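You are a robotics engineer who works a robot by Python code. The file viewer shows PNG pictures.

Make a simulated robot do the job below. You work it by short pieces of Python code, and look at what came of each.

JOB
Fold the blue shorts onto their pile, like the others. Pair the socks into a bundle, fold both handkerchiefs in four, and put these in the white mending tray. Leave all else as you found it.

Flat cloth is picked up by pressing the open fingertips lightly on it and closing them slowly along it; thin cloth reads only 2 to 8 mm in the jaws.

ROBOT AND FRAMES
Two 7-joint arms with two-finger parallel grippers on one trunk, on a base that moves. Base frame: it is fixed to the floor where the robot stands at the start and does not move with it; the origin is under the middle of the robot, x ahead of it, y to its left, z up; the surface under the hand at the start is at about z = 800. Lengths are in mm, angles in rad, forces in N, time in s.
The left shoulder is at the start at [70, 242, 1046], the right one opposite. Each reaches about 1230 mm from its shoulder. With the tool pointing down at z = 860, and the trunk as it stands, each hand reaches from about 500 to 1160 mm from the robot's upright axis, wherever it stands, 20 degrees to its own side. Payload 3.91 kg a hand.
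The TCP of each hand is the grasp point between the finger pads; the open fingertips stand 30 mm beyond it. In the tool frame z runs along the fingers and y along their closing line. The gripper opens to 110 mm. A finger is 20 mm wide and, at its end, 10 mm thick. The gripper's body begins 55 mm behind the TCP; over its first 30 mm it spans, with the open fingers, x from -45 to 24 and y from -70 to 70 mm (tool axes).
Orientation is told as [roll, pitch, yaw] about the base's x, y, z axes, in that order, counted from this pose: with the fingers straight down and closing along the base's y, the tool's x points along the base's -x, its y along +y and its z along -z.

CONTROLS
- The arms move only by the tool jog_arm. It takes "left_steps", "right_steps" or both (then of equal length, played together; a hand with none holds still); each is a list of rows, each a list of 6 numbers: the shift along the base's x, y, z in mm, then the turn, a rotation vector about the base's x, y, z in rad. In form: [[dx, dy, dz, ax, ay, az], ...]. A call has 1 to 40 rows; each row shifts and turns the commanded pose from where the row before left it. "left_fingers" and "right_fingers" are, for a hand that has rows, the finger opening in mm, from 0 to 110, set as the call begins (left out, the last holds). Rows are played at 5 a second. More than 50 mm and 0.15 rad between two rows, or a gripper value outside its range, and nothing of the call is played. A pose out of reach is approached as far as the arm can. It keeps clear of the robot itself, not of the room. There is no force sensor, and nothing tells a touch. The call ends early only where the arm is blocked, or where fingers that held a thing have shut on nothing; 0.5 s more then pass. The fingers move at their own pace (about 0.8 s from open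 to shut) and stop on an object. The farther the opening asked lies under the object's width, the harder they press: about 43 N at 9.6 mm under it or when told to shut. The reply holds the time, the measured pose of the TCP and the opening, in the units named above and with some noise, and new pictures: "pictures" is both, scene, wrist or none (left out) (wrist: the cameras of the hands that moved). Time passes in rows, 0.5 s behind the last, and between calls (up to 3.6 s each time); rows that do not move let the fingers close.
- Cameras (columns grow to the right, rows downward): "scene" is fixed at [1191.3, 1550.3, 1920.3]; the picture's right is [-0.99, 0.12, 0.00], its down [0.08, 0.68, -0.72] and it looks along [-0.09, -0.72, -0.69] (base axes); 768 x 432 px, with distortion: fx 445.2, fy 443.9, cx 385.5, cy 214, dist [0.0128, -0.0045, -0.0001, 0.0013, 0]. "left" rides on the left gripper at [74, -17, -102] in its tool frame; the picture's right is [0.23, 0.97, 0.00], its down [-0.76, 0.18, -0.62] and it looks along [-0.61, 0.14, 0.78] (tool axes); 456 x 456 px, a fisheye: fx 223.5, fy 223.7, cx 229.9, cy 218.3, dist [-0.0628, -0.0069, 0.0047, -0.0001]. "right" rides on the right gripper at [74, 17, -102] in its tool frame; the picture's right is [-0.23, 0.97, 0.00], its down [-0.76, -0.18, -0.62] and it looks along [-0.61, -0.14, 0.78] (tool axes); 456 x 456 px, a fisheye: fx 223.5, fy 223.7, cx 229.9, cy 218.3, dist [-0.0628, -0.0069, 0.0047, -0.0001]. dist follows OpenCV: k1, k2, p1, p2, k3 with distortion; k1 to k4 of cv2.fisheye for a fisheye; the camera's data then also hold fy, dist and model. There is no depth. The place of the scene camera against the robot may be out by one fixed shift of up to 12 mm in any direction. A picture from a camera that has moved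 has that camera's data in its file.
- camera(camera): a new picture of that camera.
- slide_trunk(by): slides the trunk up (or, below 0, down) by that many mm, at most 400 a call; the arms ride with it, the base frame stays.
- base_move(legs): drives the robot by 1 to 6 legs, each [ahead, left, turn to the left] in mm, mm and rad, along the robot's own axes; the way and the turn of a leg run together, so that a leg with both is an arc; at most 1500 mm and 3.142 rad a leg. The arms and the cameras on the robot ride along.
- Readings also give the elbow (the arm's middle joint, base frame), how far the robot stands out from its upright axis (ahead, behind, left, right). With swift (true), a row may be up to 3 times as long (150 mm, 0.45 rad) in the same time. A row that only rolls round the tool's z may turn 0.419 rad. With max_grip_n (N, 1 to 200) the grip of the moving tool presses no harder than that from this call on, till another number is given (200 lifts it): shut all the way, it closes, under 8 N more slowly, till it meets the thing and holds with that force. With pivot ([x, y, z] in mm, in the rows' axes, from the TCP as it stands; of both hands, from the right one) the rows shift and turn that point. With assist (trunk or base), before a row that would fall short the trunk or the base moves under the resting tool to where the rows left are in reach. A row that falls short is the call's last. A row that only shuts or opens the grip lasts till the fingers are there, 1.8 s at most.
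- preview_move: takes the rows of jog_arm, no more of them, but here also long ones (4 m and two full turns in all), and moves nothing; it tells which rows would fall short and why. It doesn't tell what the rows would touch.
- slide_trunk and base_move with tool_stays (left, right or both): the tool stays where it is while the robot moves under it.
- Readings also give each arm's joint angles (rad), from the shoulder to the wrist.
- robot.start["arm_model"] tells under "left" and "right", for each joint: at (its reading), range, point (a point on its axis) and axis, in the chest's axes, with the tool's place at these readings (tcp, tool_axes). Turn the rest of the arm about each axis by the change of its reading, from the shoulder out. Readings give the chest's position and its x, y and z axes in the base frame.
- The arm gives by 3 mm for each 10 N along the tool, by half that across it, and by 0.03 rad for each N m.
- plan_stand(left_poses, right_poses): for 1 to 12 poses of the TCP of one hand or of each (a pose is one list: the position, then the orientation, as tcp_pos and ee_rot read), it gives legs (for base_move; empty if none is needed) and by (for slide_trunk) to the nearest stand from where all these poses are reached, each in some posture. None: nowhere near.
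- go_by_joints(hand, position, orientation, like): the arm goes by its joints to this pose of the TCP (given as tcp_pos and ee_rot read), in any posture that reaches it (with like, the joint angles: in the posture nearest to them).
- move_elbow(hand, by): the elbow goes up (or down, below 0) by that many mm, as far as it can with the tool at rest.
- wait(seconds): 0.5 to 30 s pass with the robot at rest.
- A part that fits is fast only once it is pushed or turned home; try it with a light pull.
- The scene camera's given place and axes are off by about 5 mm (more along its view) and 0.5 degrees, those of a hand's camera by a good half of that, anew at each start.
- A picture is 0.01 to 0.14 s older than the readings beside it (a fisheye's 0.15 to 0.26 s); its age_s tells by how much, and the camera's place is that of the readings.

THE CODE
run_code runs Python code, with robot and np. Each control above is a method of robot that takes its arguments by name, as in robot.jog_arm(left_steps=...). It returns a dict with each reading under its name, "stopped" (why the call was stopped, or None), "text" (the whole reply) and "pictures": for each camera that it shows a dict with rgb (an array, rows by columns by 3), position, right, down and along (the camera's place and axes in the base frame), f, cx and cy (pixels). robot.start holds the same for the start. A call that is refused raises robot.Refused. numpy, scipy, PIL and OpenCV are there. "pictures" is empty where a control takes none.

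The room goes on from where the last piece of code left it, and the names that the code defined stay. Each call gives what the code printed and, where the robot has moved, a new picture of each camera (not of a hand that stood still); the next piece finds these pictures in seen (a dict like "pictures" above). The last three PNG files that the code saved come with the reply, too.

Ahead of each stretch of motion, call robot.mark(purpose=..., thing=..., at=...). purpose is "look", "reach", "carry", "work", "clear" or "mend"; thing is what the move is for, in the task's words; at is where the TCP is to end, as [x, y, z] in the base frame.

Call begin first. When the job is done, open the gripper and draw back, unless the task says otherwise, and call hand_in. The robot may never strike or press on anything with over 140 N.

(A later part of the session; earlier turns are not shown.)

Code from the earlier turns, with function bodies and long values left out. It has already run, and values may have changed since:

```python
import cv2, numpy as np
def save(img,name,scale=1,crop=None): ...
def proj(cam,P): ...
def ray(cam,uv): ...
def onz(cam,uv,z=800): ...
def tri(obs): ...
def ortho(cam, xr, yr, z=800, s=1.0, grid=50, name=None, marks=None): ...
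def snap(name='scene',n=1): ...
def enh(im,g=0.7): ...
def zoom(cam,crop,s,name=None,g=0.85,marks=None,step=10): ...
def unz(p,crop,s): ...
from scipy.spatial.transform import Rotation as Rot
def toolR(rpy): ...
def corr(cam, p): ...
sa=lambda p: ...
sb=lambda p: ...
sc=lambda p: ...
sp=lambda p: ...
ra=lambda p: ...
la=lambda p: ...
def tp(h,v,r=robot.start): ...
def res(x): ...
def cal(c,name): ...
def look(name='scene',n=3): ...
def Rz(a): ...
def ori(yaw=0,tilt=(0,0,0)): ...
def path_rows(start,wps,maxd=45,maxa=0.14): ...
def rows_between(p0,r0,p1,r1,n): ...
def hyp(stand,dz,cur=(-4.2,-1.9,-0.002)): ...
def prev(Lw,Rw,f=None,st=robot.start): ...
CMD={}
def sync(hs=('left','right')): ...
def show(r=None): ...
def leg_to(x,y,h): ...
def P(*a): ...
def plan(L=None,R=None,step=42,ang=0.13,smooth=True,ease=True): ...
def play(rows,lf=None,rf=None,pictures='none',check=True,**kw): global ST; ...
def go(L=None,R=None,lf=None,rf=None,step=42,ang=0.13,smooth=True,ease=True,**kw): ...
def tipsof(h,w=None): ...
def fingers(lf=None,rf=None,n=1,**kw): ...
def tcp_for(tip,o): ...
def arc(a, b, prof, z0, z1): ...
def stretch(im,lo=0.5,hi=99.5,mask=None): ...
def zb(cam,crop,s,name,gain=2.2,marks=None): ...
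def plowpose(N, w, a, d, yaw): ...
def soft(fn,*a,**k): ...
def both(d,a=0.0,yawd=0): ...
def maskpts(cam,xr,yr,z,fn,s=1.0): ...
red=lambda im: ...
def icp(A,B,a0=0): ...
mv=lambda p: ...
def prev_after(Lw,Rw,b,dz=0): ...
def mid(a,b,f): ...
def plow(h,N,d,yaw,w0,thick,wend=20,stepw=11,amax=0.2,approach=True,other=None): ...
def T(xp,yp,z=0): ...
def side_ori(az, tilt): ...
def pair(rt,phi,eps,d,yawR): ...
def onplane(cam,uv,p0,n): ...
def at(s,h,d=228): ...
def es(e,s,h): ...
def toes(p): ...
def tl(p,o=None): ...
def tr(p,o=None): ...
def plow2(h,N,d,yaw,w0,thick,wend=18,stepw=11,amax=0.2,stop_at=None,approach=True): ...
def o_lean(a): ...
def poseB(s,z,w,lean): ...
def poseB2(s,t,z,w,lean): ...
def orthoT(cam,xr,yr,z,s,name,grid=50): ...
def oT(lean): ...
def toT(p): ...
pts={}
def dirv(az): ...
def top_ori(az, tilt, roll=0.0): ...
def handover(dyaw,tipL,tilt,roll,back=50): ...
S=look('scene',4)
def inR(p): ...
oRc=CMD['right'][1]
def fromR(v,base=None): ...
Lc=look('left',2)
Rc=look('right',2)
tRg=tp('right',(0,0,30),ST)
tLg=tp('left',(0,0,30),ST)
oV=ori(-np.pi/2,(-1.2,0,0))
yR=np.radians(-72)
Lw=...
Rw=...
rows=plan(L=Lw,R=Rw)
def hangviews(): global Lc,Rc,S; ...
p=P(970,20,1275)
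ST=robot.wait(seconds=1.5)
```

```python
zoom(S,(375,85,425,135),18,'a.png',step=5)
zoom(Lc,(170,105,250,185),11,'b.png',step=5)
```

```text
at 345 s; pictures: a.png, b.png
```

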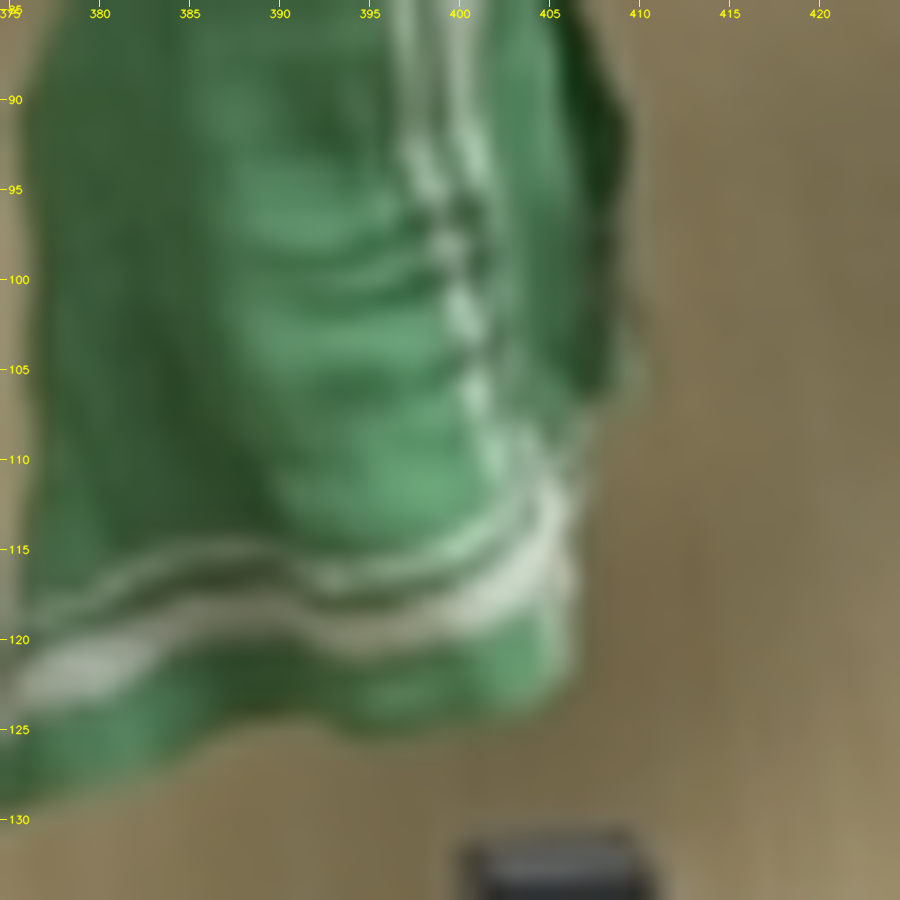

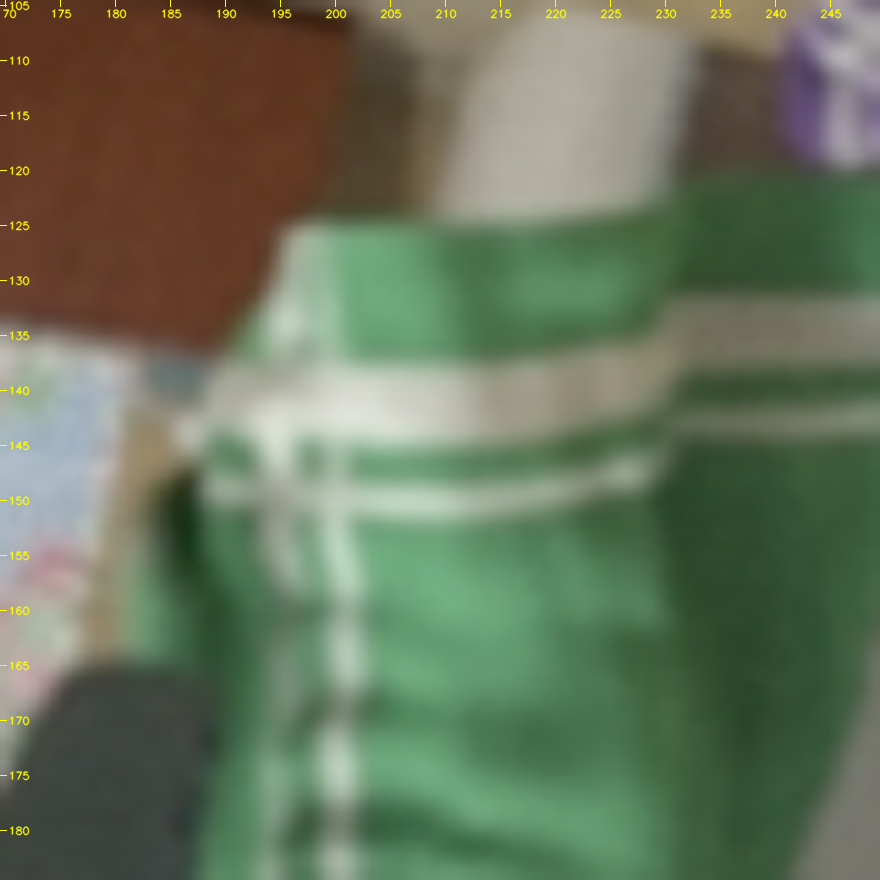

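```python
for nm,a,b in [('cross',(404.8,114),(196,141)),('bottom at stripe',(405,123),(197,125)),('edge at stripe',(407,109),(186,144)),('bulge',(394,119.5),(226,140))]:
    p_,r=tri([(S,a),(Lc,b)]);print(nm,np.round(p_),r)
robot.mark(purpose='mend',thing='green handkerchief',at=[1010,40,1275])
go(R=[(P(1010,40,1275),ori(yR-3.65))],ang=0.145)
ST=robot.wait(seconds=1.2)
show()
hangviews()
```

```text
cross [ 929.   42. 1018.] [array([-0.2,  0. ]), array([-0.5, -0. ])]
bottom at stripe [930.  67. 994.] [array([ 0.4, -0.1]), array([1., 0.])]
edge at stripe [ 915.   17. 1025.] [array([ 0.5, -0.1]), array([1.1, 0.1])]
bulge [ 975.   62. 1009.] [array([-0.3,  0.1]), array([-0.7,  0.1])]
left [974.4, 281.5, 1059.9] [-0.005, -1.199, -1.564] w 56.1 cmd [ 975.  280. 1060.] q [ 1.22  1.24 -1.28  2.05  2.42 -0.71 -1.09] elb [643.0, 841.0, 1134.0]
right [1009.8, 41.5, 1274.5] [0.003, 0.002, 1.377] w 1.7 cmd [1010.   40. 1275.] q [ 2.43  0.29 -2.23  1.62 -0.74  1.3   2.53] elb [627.0, -281.0, 1579.0]
t 348.8 base [260.7, 152.4, -0.164] chest [269.9, 152.8, 1194.9]
at 350 s; pictures: scene, right, a.png, b.png, c.png
```

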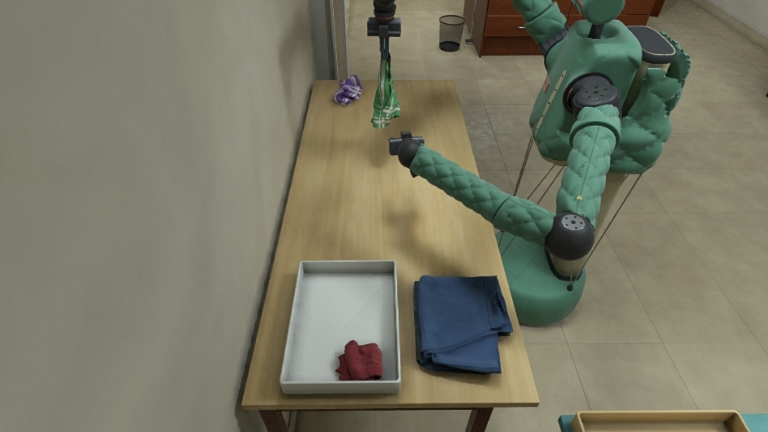

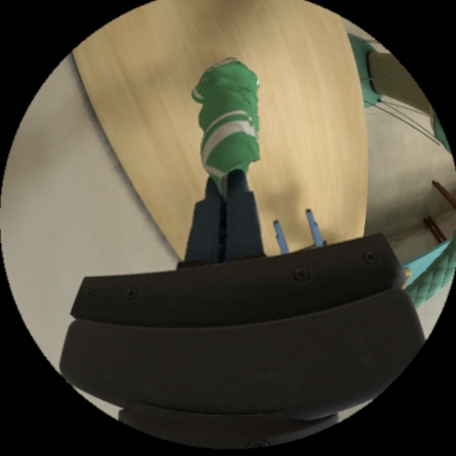

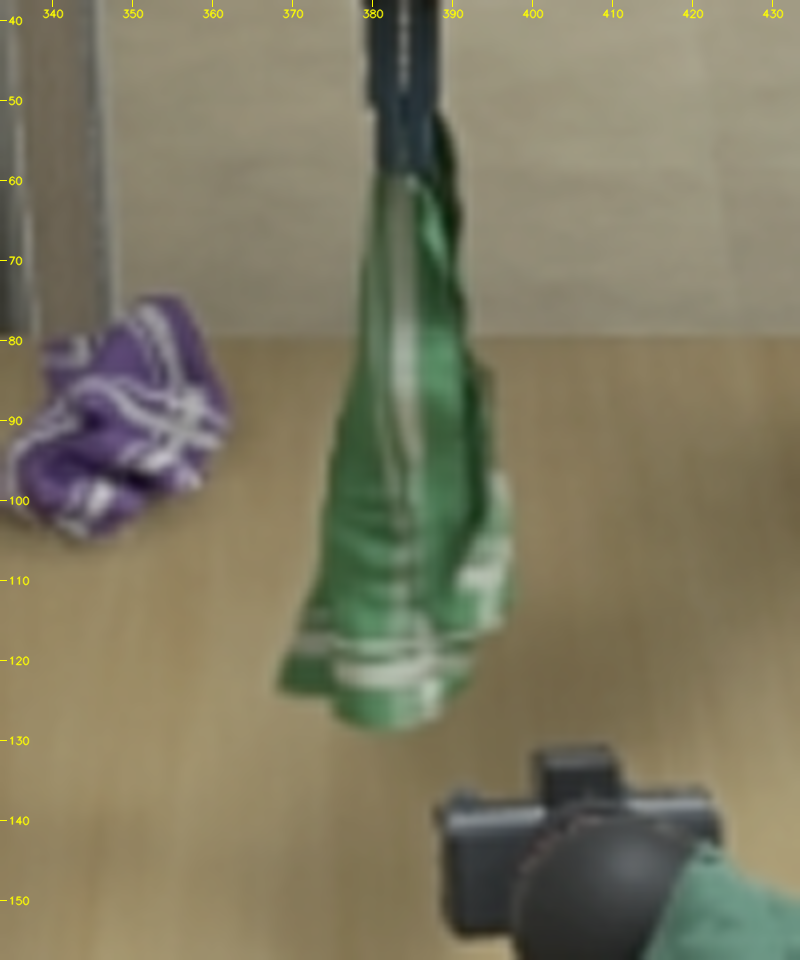

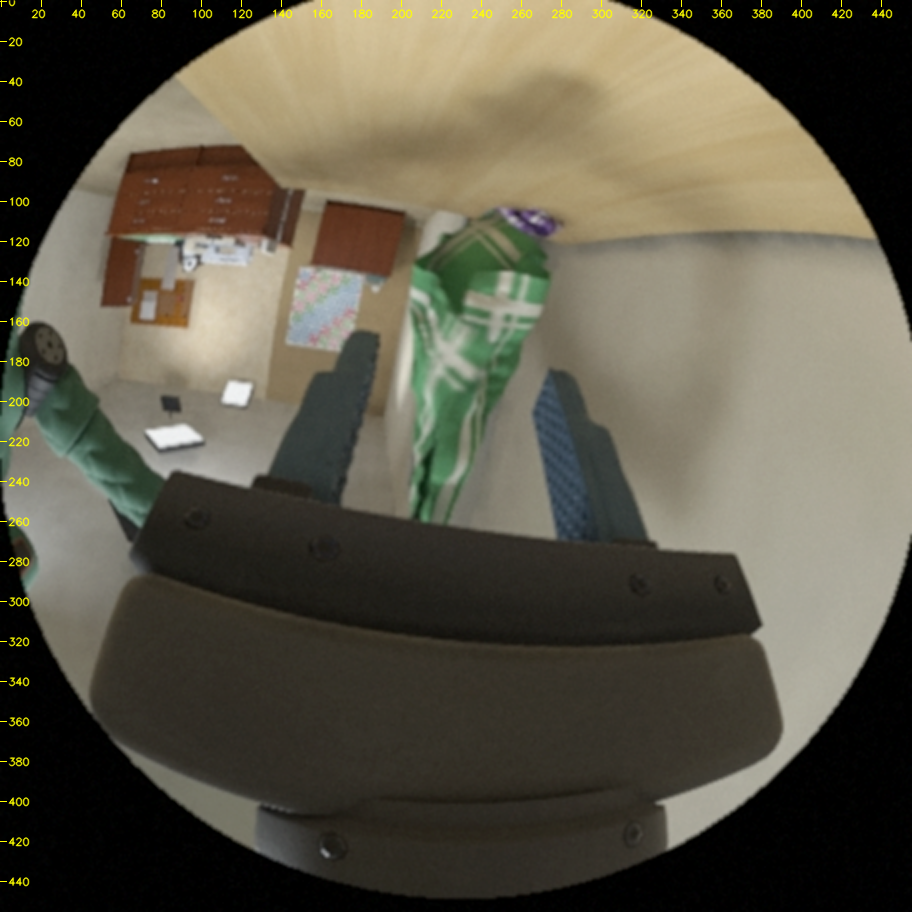

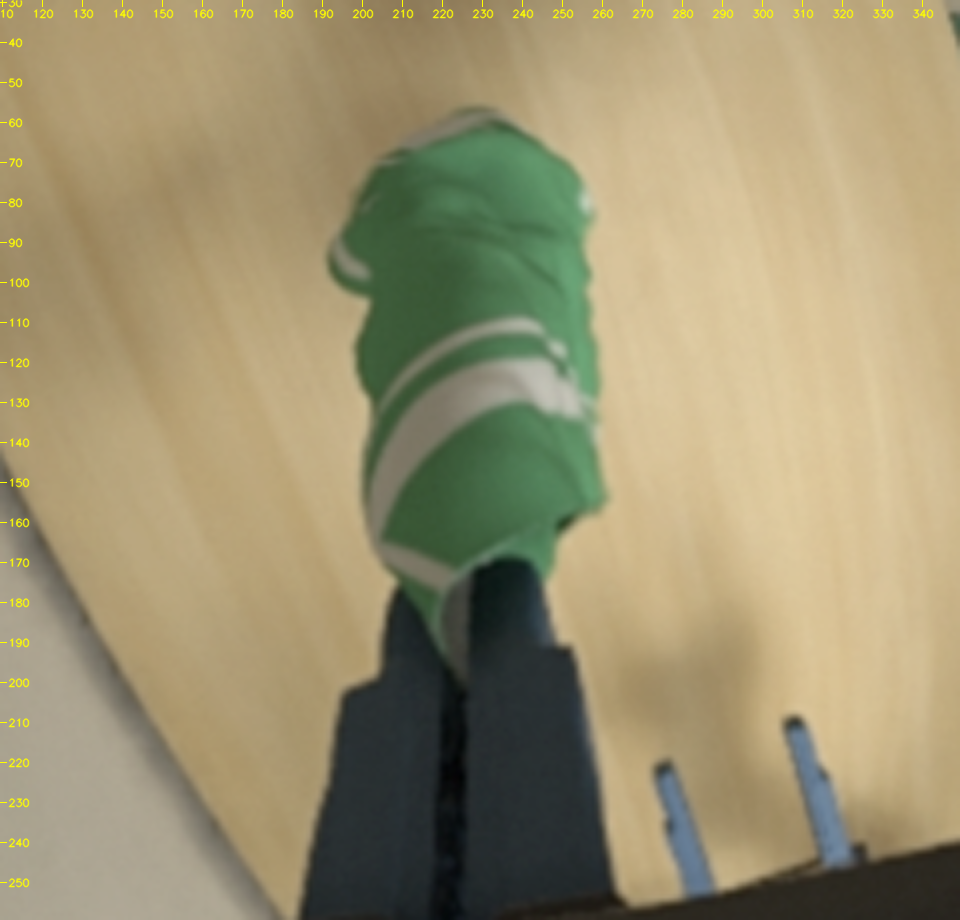

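```python
zoom(S,(362,85,412,135),18,'a.png',step=5)
zoom(Lc,(195,115,285,215),10,'b.png',step=5)
```

```text
at 350 s; pictures: a.png, b.png
```

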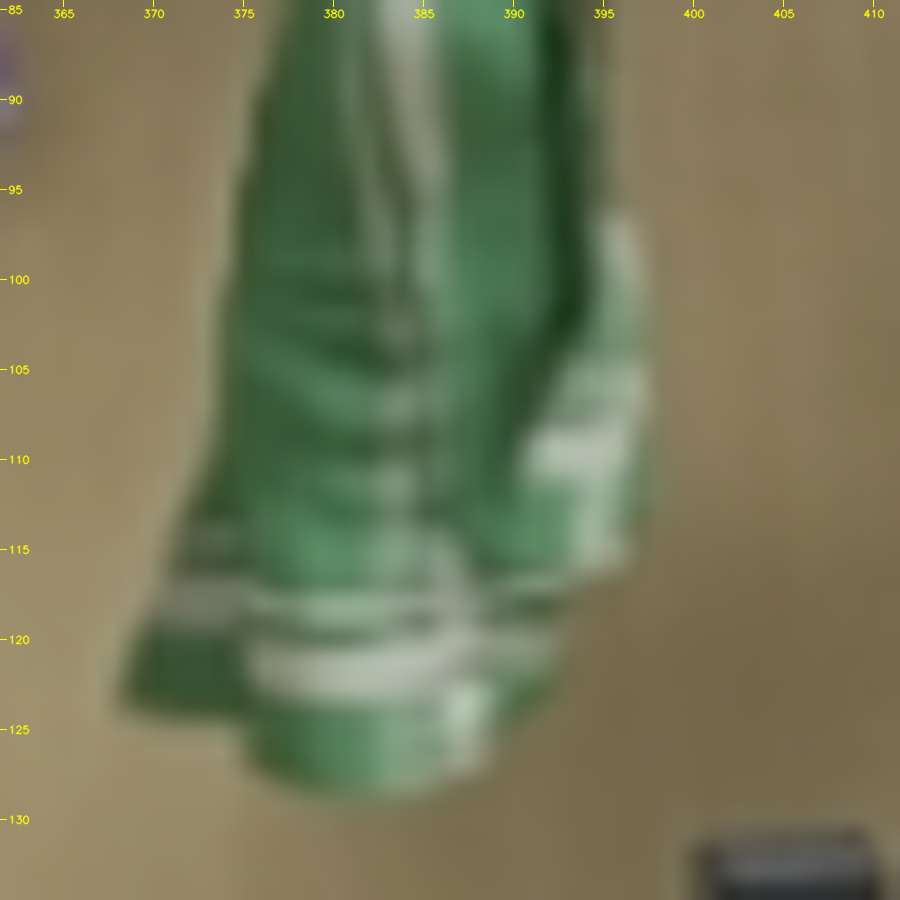

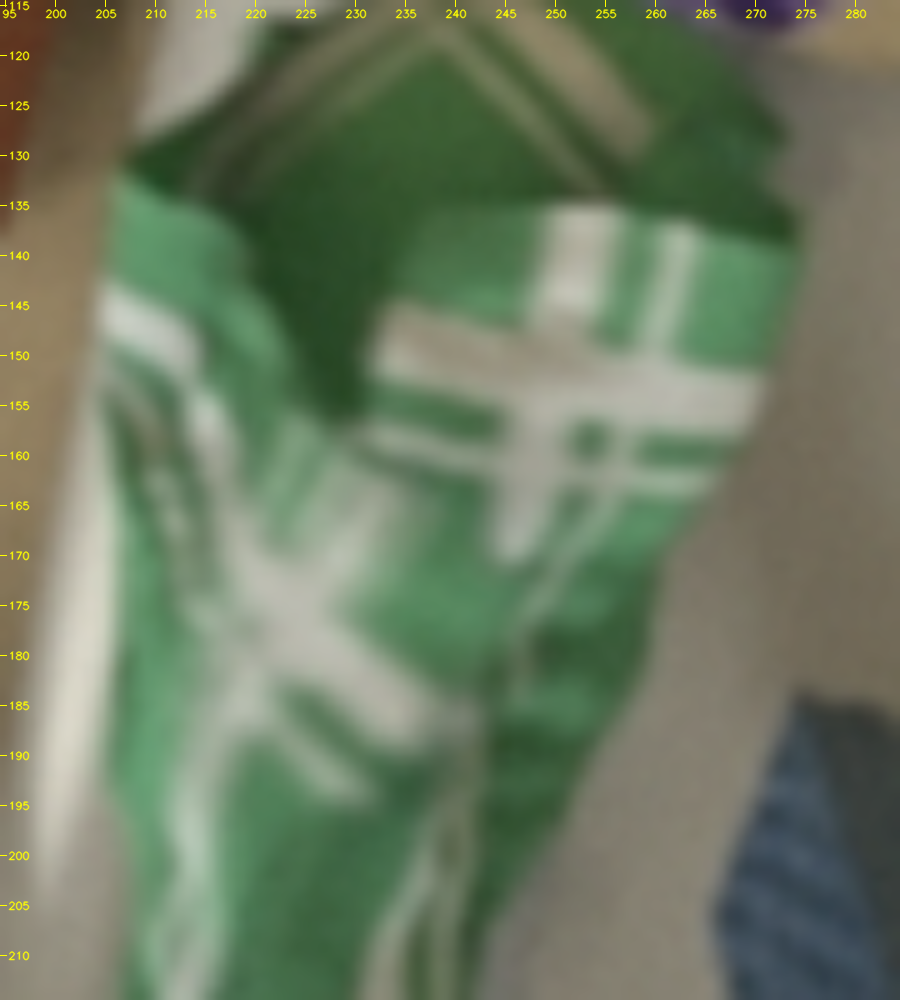

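```python
for nm,a,b in [('A cross',(387,121.5),(249.5,152.5)),('A tip',(392,124),(236,136)),('A bottom stripe',(387.3,127.5),(253,135.5)),('A edge stripe',(392.5,120.5),(232.5,149)),('A right',(376,121.5),(270,154.5)),
               ('B cross',(394.5,109.5),(224,177)),('B tip',(388,115.5),(246,173)),('B upper edge stripe',(390.8,110),(236.5,188.5)),('B lower edge stripe',(394.5,116),(233,162.5))]:
    p_,r=tri([(S,a),(Lc,b)]);pts[nm]=p_;print(nm,np.round(p_),r)
print(tp('right',(0,0,30),ST),Lc['position'])
```

```text
A cross [1007.   94. 1021.] [array([-0.6,  0.3]), array([-1.7,  0.4])]
A tip [ 985.   81. 1001.] [array([-0.4,  0.2]), array([-1.2,  0.2])]
A bottom stripe [1006.   97.  996.] [array([-0.5,  0.4]), array([-1.7,  0.4])]
A edge stripe [ 984.   88. 1021.] [array([-0.3,  0.2]), array([-1. ,  0.2])]
A right [1044.   75. 1014.] [array([ 0.2, -0.1]), array([ 0.5, -0.1])]
B cross [ 979.   83. 1063.] [array([-1. ,  0.4]), array([-2.8,  0.3])]
B tip [1006.  101. 1050.] [array([-1. ,  0.5]), array([-3. ,  0.6])]
B upper edge stripe [ 997.  103. 1074.] [array([-1.2,  0.6]), array([-3.6,  0.5])]
B lower edge stripe [ 983.   95. 1041.] [array([-1.7,  0.8]), array([-5.1,  0.8])]
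[1009.7     41.458 1244.5  ] [ 955.861  400.839 1026.907]
at 350 s; pictures: none, as the robot has not moved
```

```python
axp=P(1010,41.3,0);Rm=Rot.from_euler('z',np.radians(60))
def rotp(p): return axp+Rm.apply(np.array(p)-axp)
Bedge=rotp((1000,102,1066))
azL=np.radians(103);oLs=side_ori(azL,1.25);fL=oLs.apply([0,0,-1.]);outw=dirv(azL+np.pi/2)
pre=Bedge-50*fL+8*outw
print(Bedge,fL,pre)
yR2=yR-3.65+np.radians(60)
robot.mark(purpose='reach',thing='green handkerchief',at=tcp_for(Bedge+30*fL,oLs).tolist())
go(L=[tl(pre,oLs)],R=[(P(1010,40,1275),ori(yR2))],lf=42,step=30)
ST=robot.wait(seconds=0.8)
show()
S=look('scene',6);Lc=look('left',3)
tL=tp('left',(0,0,30),ST)
zoom(S,(365,75,425,135),15,'a.png',step=5)
zoom(Lc,(150,60,310,240),5.5,'b.png',marks=[proj(Lc,tL+fL*k) for k in (0,25,50,75)])
```

```text
[ 952.432   62.99  1066.   ] [ 0.213 -0.925 -0.315] [ 933.964  107.423 1081.766]
left [927.8, 135.8, 1091.4] [-0.002, -1.25, -1.346] w 42.2 cmd [ 927.6  135.2 1091.2] q [ 1.58  1.08 -1.66  2.25  1.56 -0.25 -0.05] elb [725.0, 786.0, 1194.0]
right [1010.7, 39.9, 1275.0] [0.002, -0.005, 2.419] w 1.7 cmd [1010.   40. 1275.] q [ 2.29  0.37 -2.03  1.61 -0.91  1.42  1.6 ] elb [657.0, -325.0, 1524.0]
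t 353.9 base [260.7, 152.4, -0.164] chest [270.3, 151.6, 1194.4]
at 354 s; pictures: scene, right, left, a.png, b.png
```

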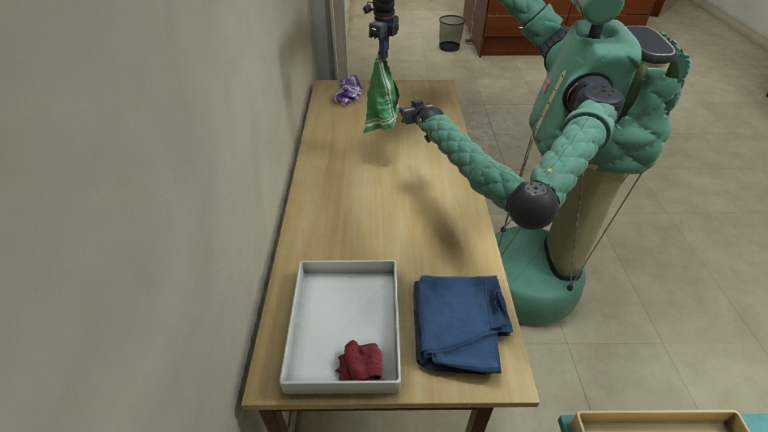

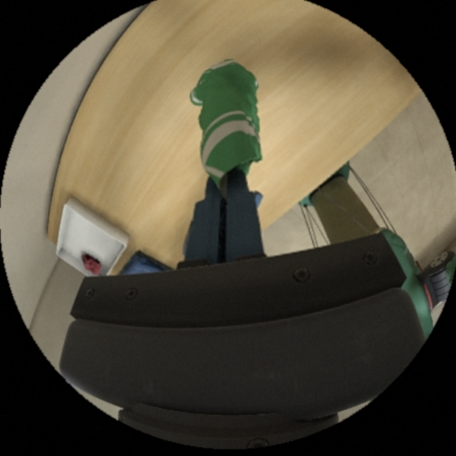

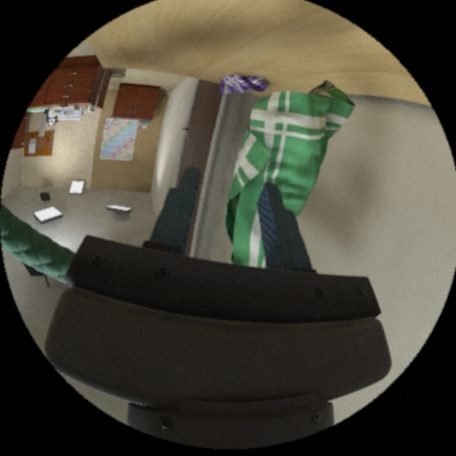

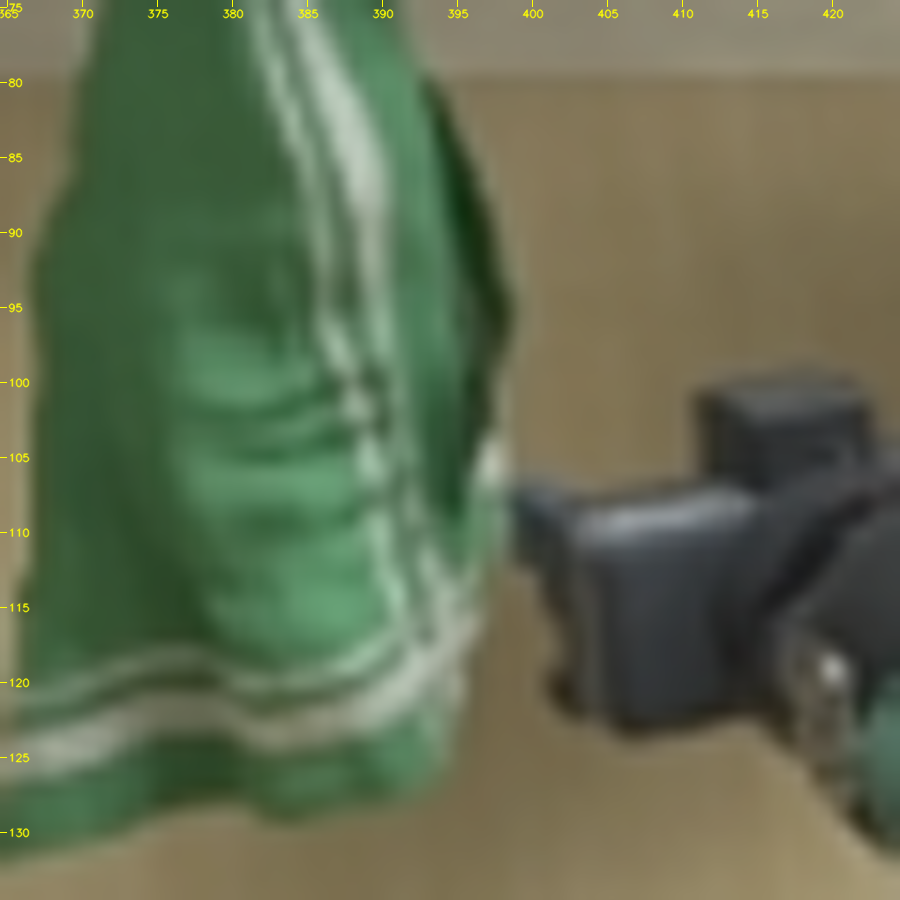

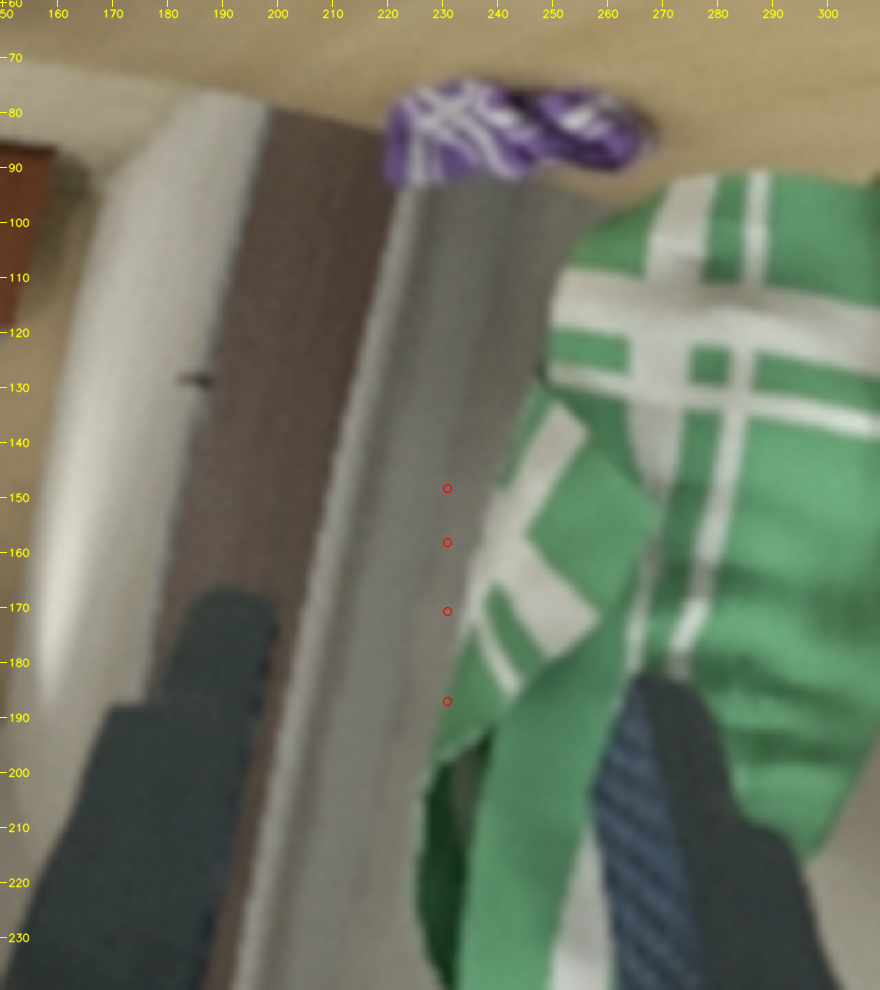

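```python
oLc=CMD['left'][1]
def inL(p):
    v=oLc.inv().apply(p-tL);return np.round([-v[0],v[1],-v[2]],1)
def near_on_ray(cam,uv,p):
    d=ray(cam,uv)[0];return cam['position']+d*np.dot(p-cam['position'],d)
for nm,uv,sp_ in [('B tip',(270,154),(394.3,113)),('B upper edge stripe',(254,175.5),(396.8,105.5)),('B lower edge stripe',(253.5,135.5),None),('B cross',(240,159),None),('A cross',(271,116),(394,118.5)),('A edge stripe',(251,113),None)]:
    q=rotp(pts[nm]);r_=near_on_ray(Lc,uv,q)
    print(nm,inL(q),inL(r_),None if sp_ is None else inL(tri([(S,sp_),(Lc,uv)])[0]))
```

```text
B tip [16.1 12.1 52. ] [13.7 30.9 46. ] [17.3 32.4 43. ]
B upper edge stripe [-7.8  4.5 49.7] [-9.2 23.1 44.7] [-7.  22.5 40.8]
B lower edge stripe [18.   1.7 75. ] [18.9 17.3 72.5] None
B cross [-6.6  7.5 78.2] [-9.7 11.7 76.3] None
A cross [42.7 18.4 65.3] [43.7 25.8 63.8] [44.8 28.2 68.3]
A edge stripe [36.3  7.4 84.9] [37.9 10.9 84.7] None
at 354 s; pictures: none, as the robot has not moved
```

```python
def fromL(v): return tL+oLc.apply([-v[0],v[1],-v[2]])
az2=azL-np.radians(22);oL2=side_ori(az2,1.25);f2=oL2.apply([0,0,-1.]);out2=dirv(az2+np.pi/2)
E=fromL((3,27,44))+6*out2
W=[tl(E-14*f2,oL2),tl(E+31*f2,oL2)]
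robot.mark(purpose='reach',thing='green handkerchief',at=W[-1][0].tolist())
go(L=W,lf=36,step=16)
show()
Lc=look('left',3);S=look('scene',4)
zoom(S,(355,70,415,130),15,'a.png',step=5)
zoom(Lc,(150,90,310,270),5.5,'b.png')
```

```text
left [963.4, 75.3, 1065.6] [0.009, -1.255, -1.733] w 36.0 cmd [ 963.5   74.3 1064.9] q [ 1.27  0.88 -1.33  1.99  2.26 -0.62 -0.93] elb [783.0, 712.0, 1095.0]
right [1010.2, 39.1, 1275.2] [0.002, -0.005, 2.419] w 1.7 cmd [1010.   40. 1275.] q [ 2.29  0.37 -2.03  1.62 -0.91  1.42  1.6 ] elb [656.0, -325.1, 1524.0]
t 356.7 base [260.7, 152.4, -0.164] chest [271.0, 150.8, 1193.8]
at 357 s; pictures: scene, left, a.png, b.png
```

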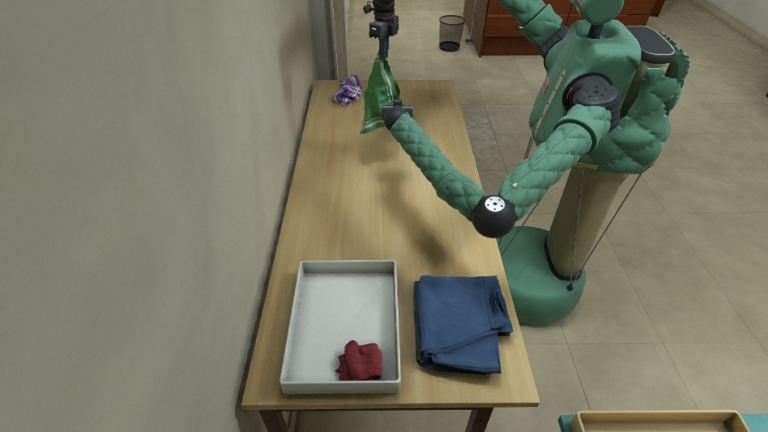

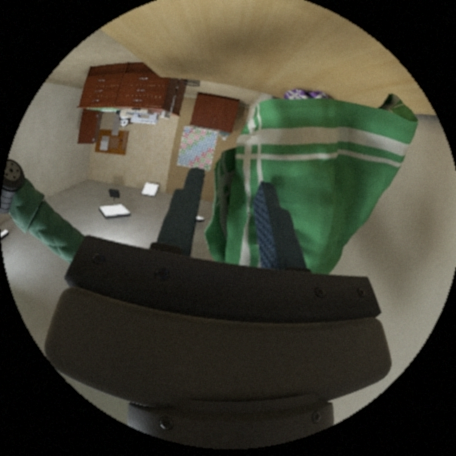

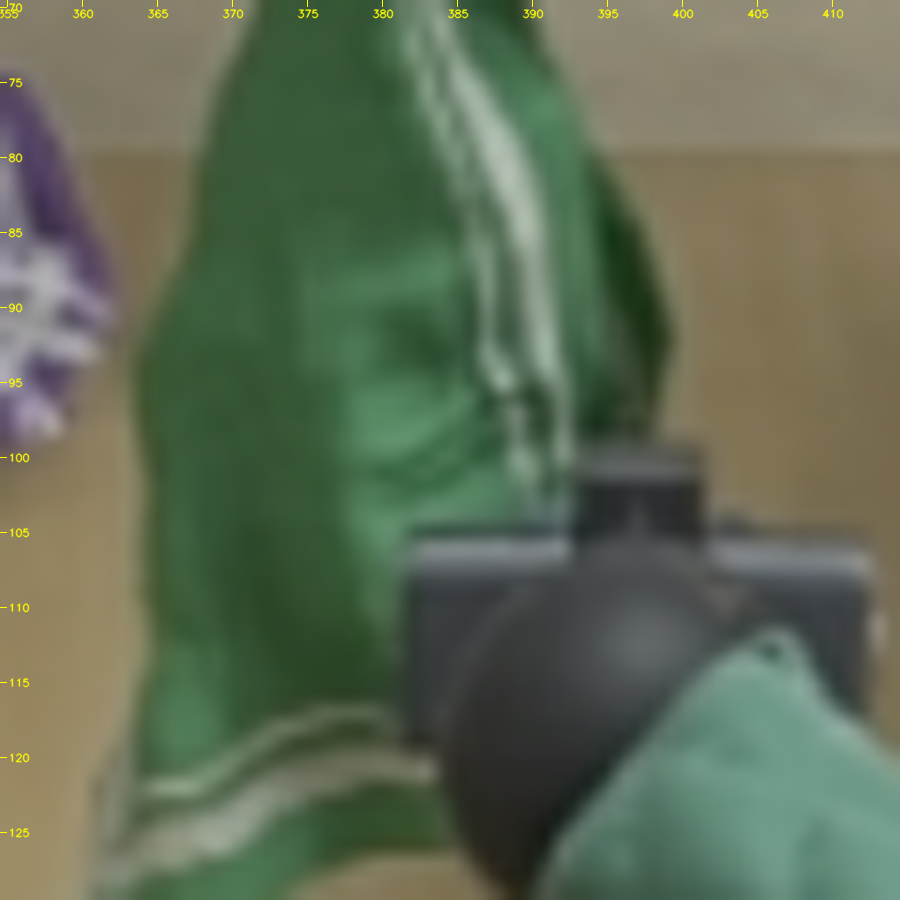

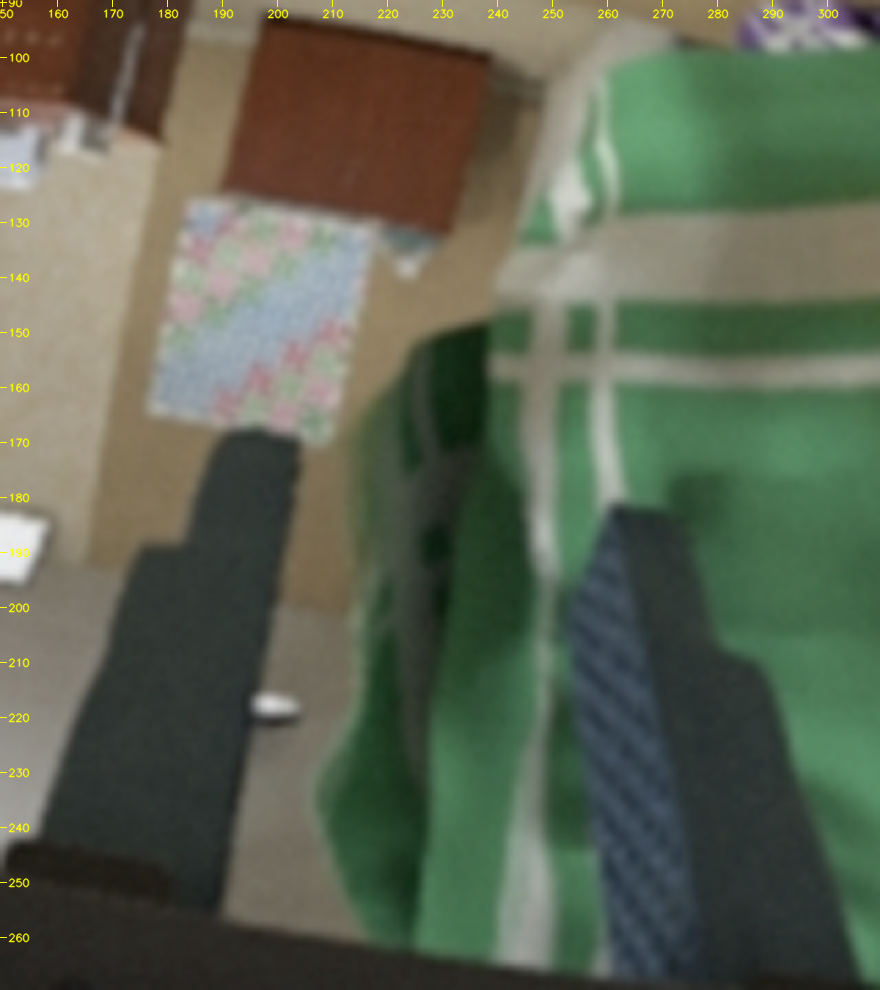

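```python
W=[tl(E+33*f2+13*out2,oL2)]
go(L=W,step=10)
ST=robot.wait(seconds=0.5)
Lc=look('left',4)
tL=tp('left',(0,0,30),ST)
zoom(Lc,(170,110,300,260),6.5,'b.png',g=0.6,marks=[proj(Lc,tL+f2*k) for k in (-30,-15,0,15,30)])
```

```text
at 360 s; pictures: scene, left, b.png
```

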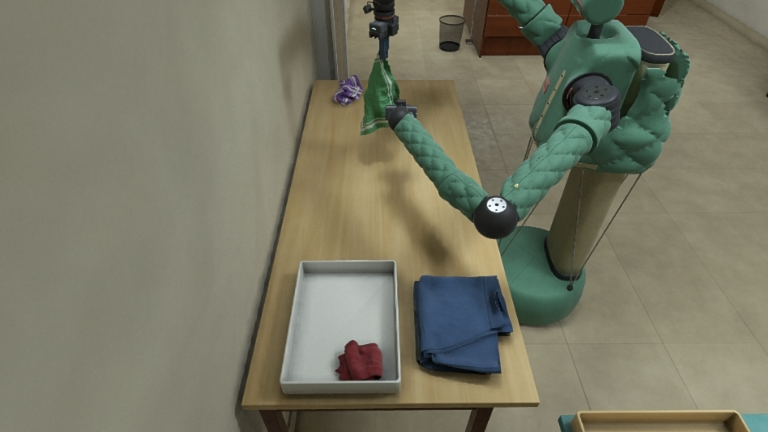

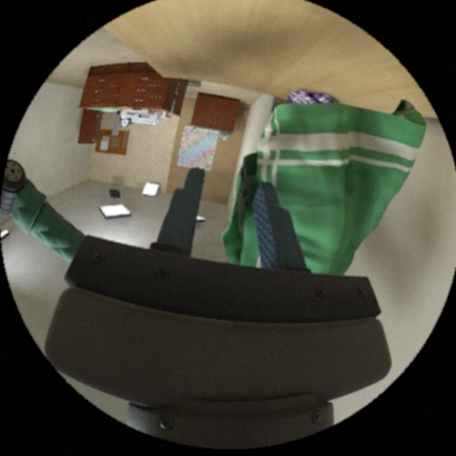

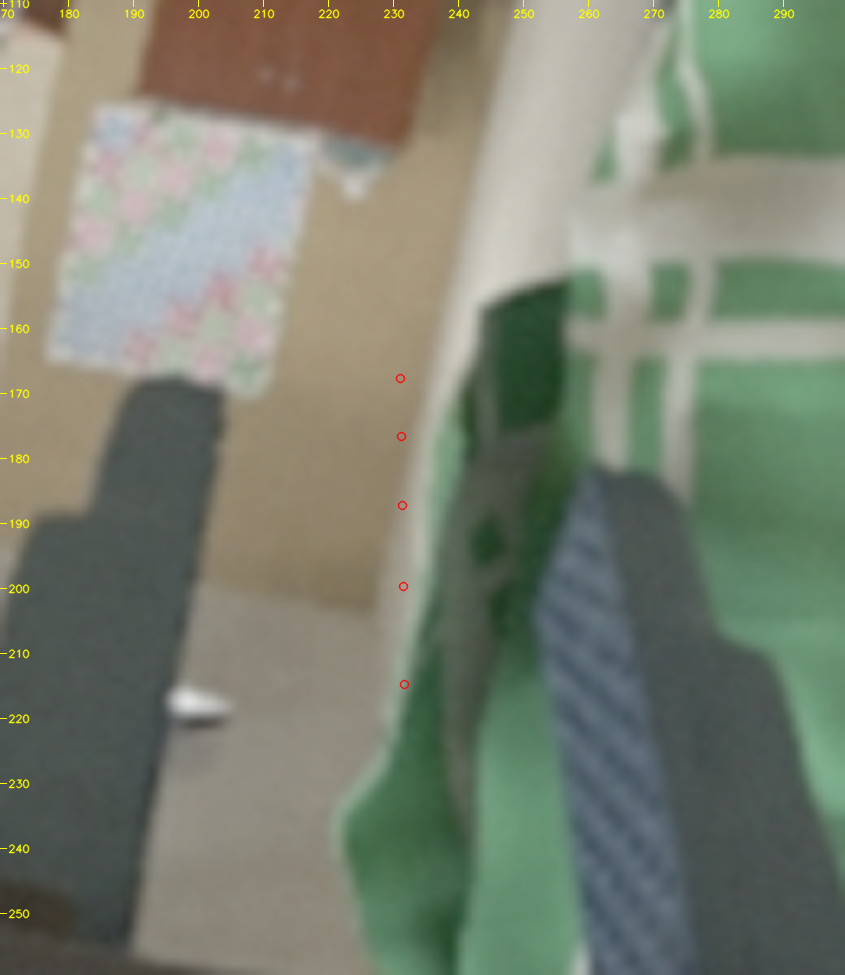

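```python
W=[tl(E+51*f2+17*out2,oL2)]
go(L=W,step=10)
Lc=look('left',4)
tL=tp('left',(0,0,30),ST)
zoom(Lc,(170,110,300,260),6.5,'b.png',g=0.6,marks=[proj(Lc,tL+f2*k) for k in (-30,-15,0,15,30)])
```

```text
at 361 s; pictures: scene, left, b.png
```

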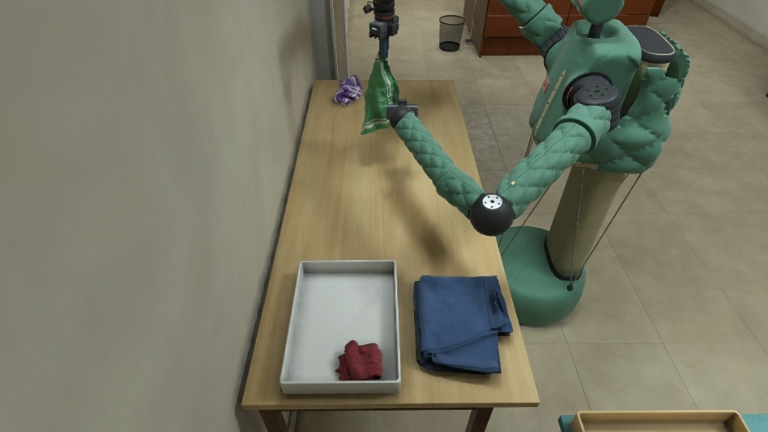

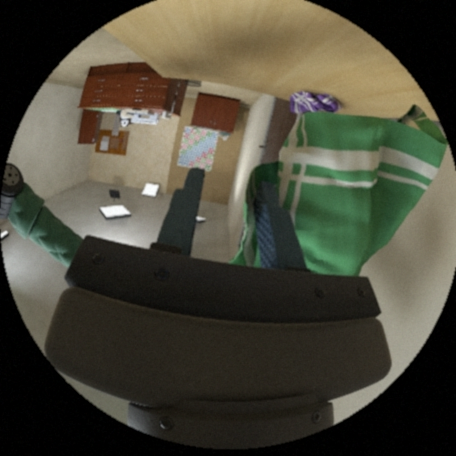

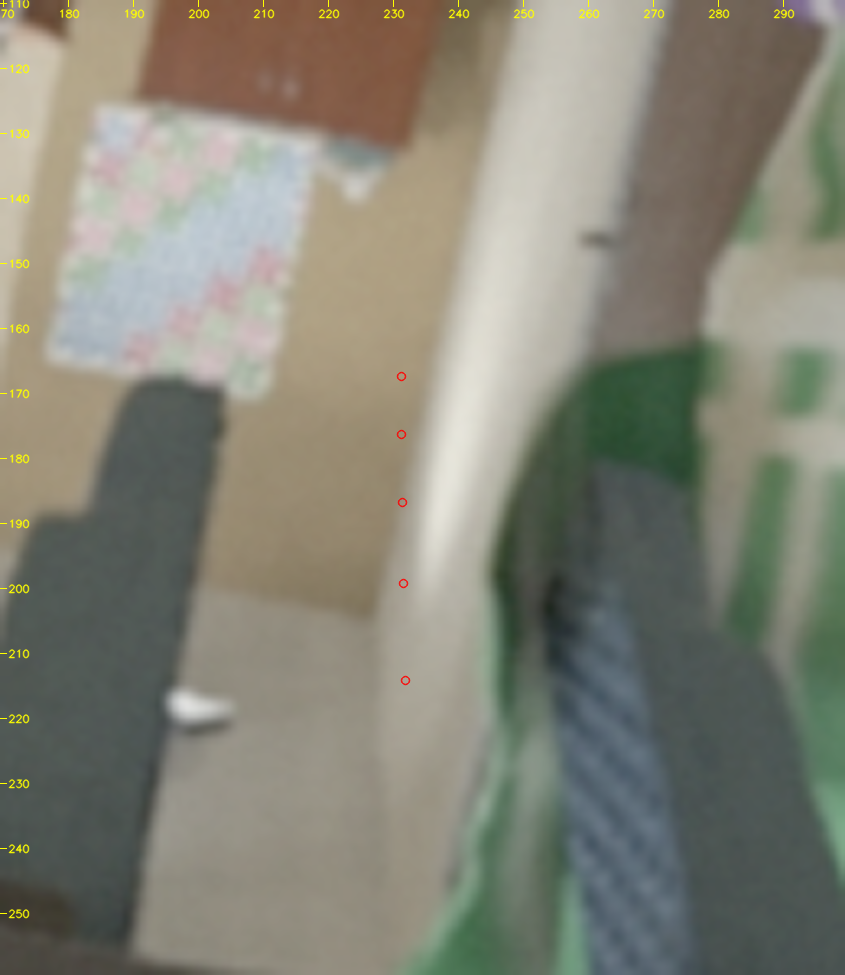

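```python
soft(fingers,lf=0,n=2)
print(ST['left_gripper_width'])
tL=tp('left',(0,0,30),ST);tR=tp('right',(0,0,30),ST);v=tL-tR
print(tL,tR,np.linalg.norm(v),np.degrees(np.arctan2(v[1],v[0])),np.degrees(np.arcsin(v[2]/np.linalg.norm(v))))
Lc=look('left',2);zoom(Lc,(150,90,310,270),5,'b.png',g=0.7)
def pr(rt,phi,eps,d,yawRdeg,tiltL=None):
    l,r=pair(rt,phi,eps,d,np.radians(yawRdeg))
    return l,r
for yend in (-290,-300,-310):
    l1=tl(tR+215*P(np.cos(np.radians(-52))*np.cos(np.radians(165)),np.cos(np.radians(-52))*np.sin(np.radians(165)),np.sin(np.radians(-52)))+P(10,30,-15),side_ori(np.radians(125),0.95))
    r1=tr(tR+P(10,30,-15),ori(np.radians(-245)))
    l2,r2=pr(T(1010,270,1170),168,-28,226,(yend-245)/2)
    l3,r3=pr(T(1000,360,1105),174,0,230,yend)
    rows=plan(L=[l1,l2,l3],R=[r1,r2,r3],step=30)
    print(yend,len(rows['right']),robot.preview_move(left_steps=rows['left'].tolist(),right_steps=rows['right'].tolist())['text'][:400])
```

```text
1.7
[ 938.696   31.107 1050.14 ] [1010.048   39.254 1245.2  ] 207.86056478212382 -173.4857735413366 -69.78785641111043
-290 18 every row is in reach
-300 18 every row is in reach
-310 19 every row is in reach
at 363 s; pictures: scene, left, b.png
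```

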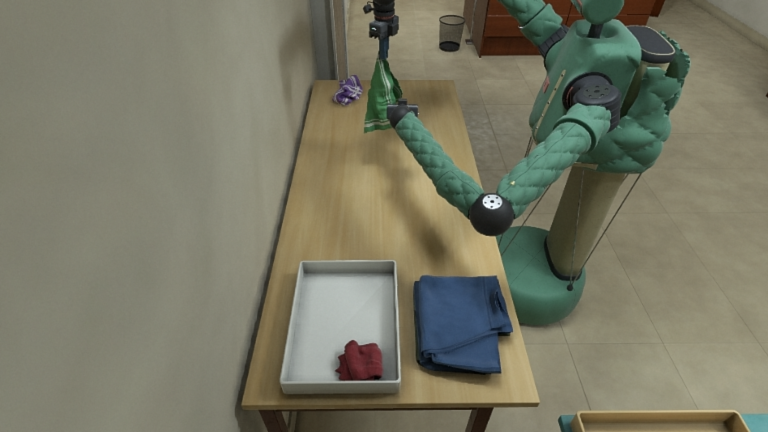

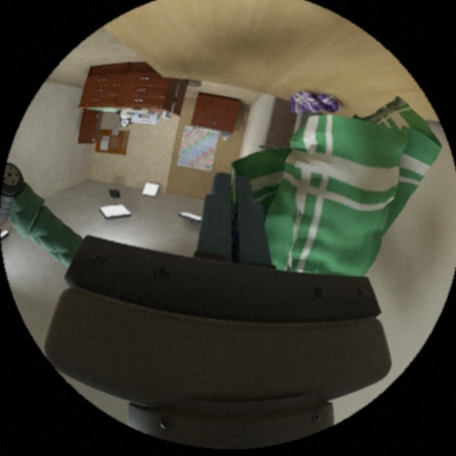

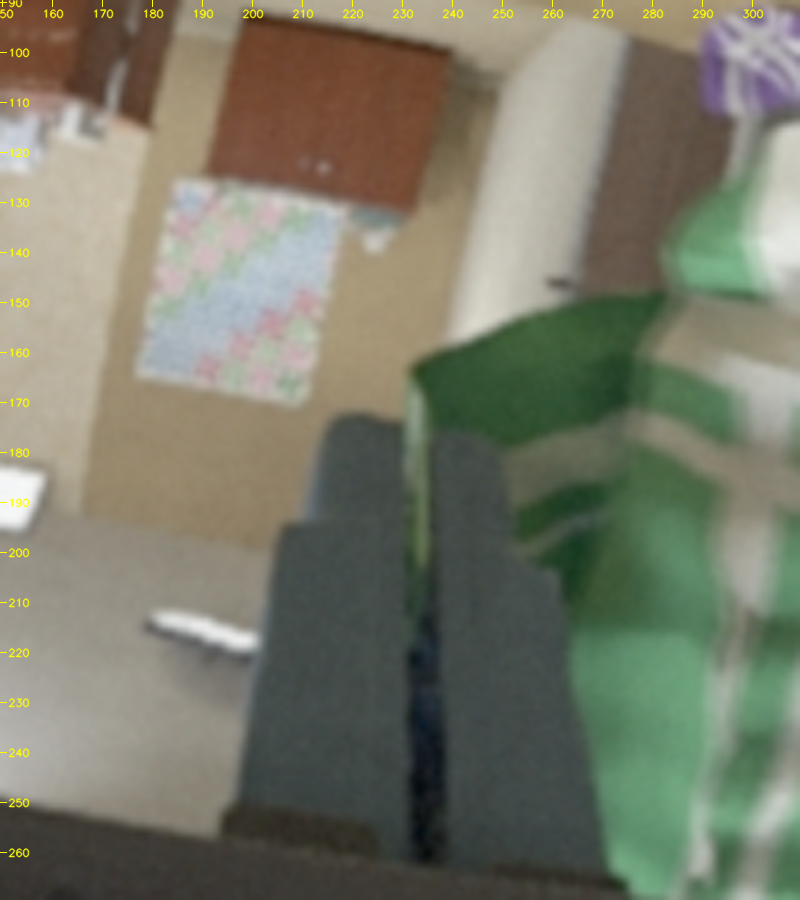

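```python
def swing(yend,ys=400,xr=1000,d=230):
    l1=tl(tR+215*P(np.cos(np.radians(-52))*np.cos(np.radians(168)),np.cos(np.radians(-52))*np.sin(np.radians(168)),np.sin(np.radians(-52)))+P(10,50,-20),side_ori(np.radians(125),0.95))
    r1=tr(tR+P(10,50,-20),ori(np.radians(-248)))
    l2,r2=pr(T(xr+5,ys-110,1165),170,-27,d-4,(yend-248)/2)
    l3,r3=pr(T(xr,ys,1105),174,0,d,yend)
    return [l1,l2,l3],[r1,r2,r3]
def full(yend,ys=400,xr=1000):
    L,R=swing(yend,ys,xr)
    for s,h in [(50,240),(160,150),(265,85),(200,100),(120,55),(75,6)]:
        l,r=pr(T(xr,ys-s,800+h),174,0,230,yend);L.append(l);R.append(r)
    return L,R
for yend,ys in ((-305,400),(-315,400),(-325,400),(-335,300)):
    L,R=full(yend,ys)
    print(yend,ys,prev(L,R,st=ST)[:300])
```

```text
-305 400 every row is in reach
-315 400 right hand would fall short: row 3, 4, 5, 6, 7, 8, 9 (row 3: the arm would meet the robot's body; short by 8.0 mm and 0.035 rad; the last pose is in reach with the trunk moved by 50.0 mm; with assist the robot looks for a place from which the rows are in reach)
-325 400 right hand would fall short: row 3, 4, 5, 6, 7, 8, 9 (row 3: the arm would meet the robot's body; short by 30.0 mm and 0.175 rad; the last pose is in reach with the trunk moved by 50.0 mm; with assist the robot looks for a place from which the rows are in reach)
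-335 300 right hand would fall short: row 3, 4, 5, 6, 7, 8, 9 (row 3: joint 3, 7 at its end (1 is at the shoulder); short by 39.0 mm and 0.244 rad; the last pose is in reach with the trunk moved by 50.0 mm; with assist the robot looks for a place from which the rows are in reach)
at 365 s; pictures: scene
```

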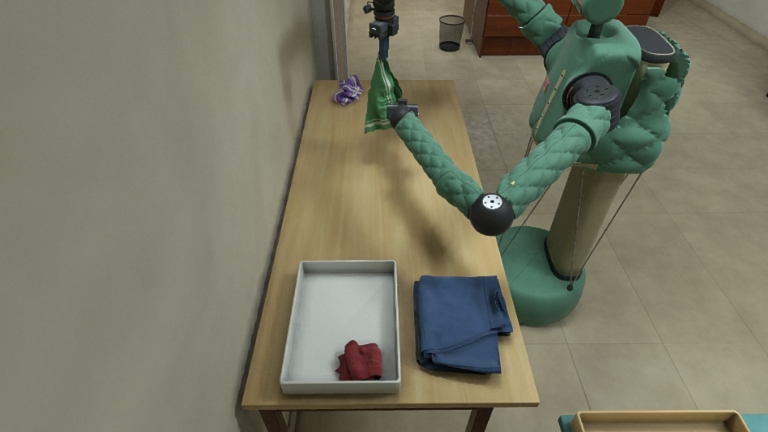

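```python
yE=-296;ys=400;xr=1000
L,R=swing(yE,ys,xr,228)
robot.mark(purpose='work',thing='green handkerchief',at=L[-1][0].tolist())
go(L=L,R=R,step=30)
ST=robot.wait(seconds=1.0)
show()
S=look('scene',6);Lc=look('left',2);Rc=look('right',2)
zoom(S,(350,90,480,220),7,'a.png')
zoom(Lc,(110,20,350,260),3.5,'b.png')
zoom(Rc,(110,20,400,280),3.3,'c.png')
```

```text
left [810.0, 315.9, 1135.8] [-0.002, -0.002, -0.108] w 1.7 cmd [ 810.2  314.7 1135. ] q [ 1.8   1.11 -1.48  2.38  1.84 -1.7   1.34] elb [704.0, 798.0, 1260.0]
right [1037.1, 290.5, 1134.2] [0.0, -0.002, 1.119] w 1.7 cmd [1037.   290.9 1135. ] q [ 2.26 -0.13 -2.23  1.41 -0.67  1.12  2.94] elb [723.0, -68.0, 1519.0]
t 370.6 base [260.7, 152.4, -0.164] chest [270.4, 154.4, 1194.4]
at 371 s; pictures: scene, right, left, a.png, b.png, c.png
```

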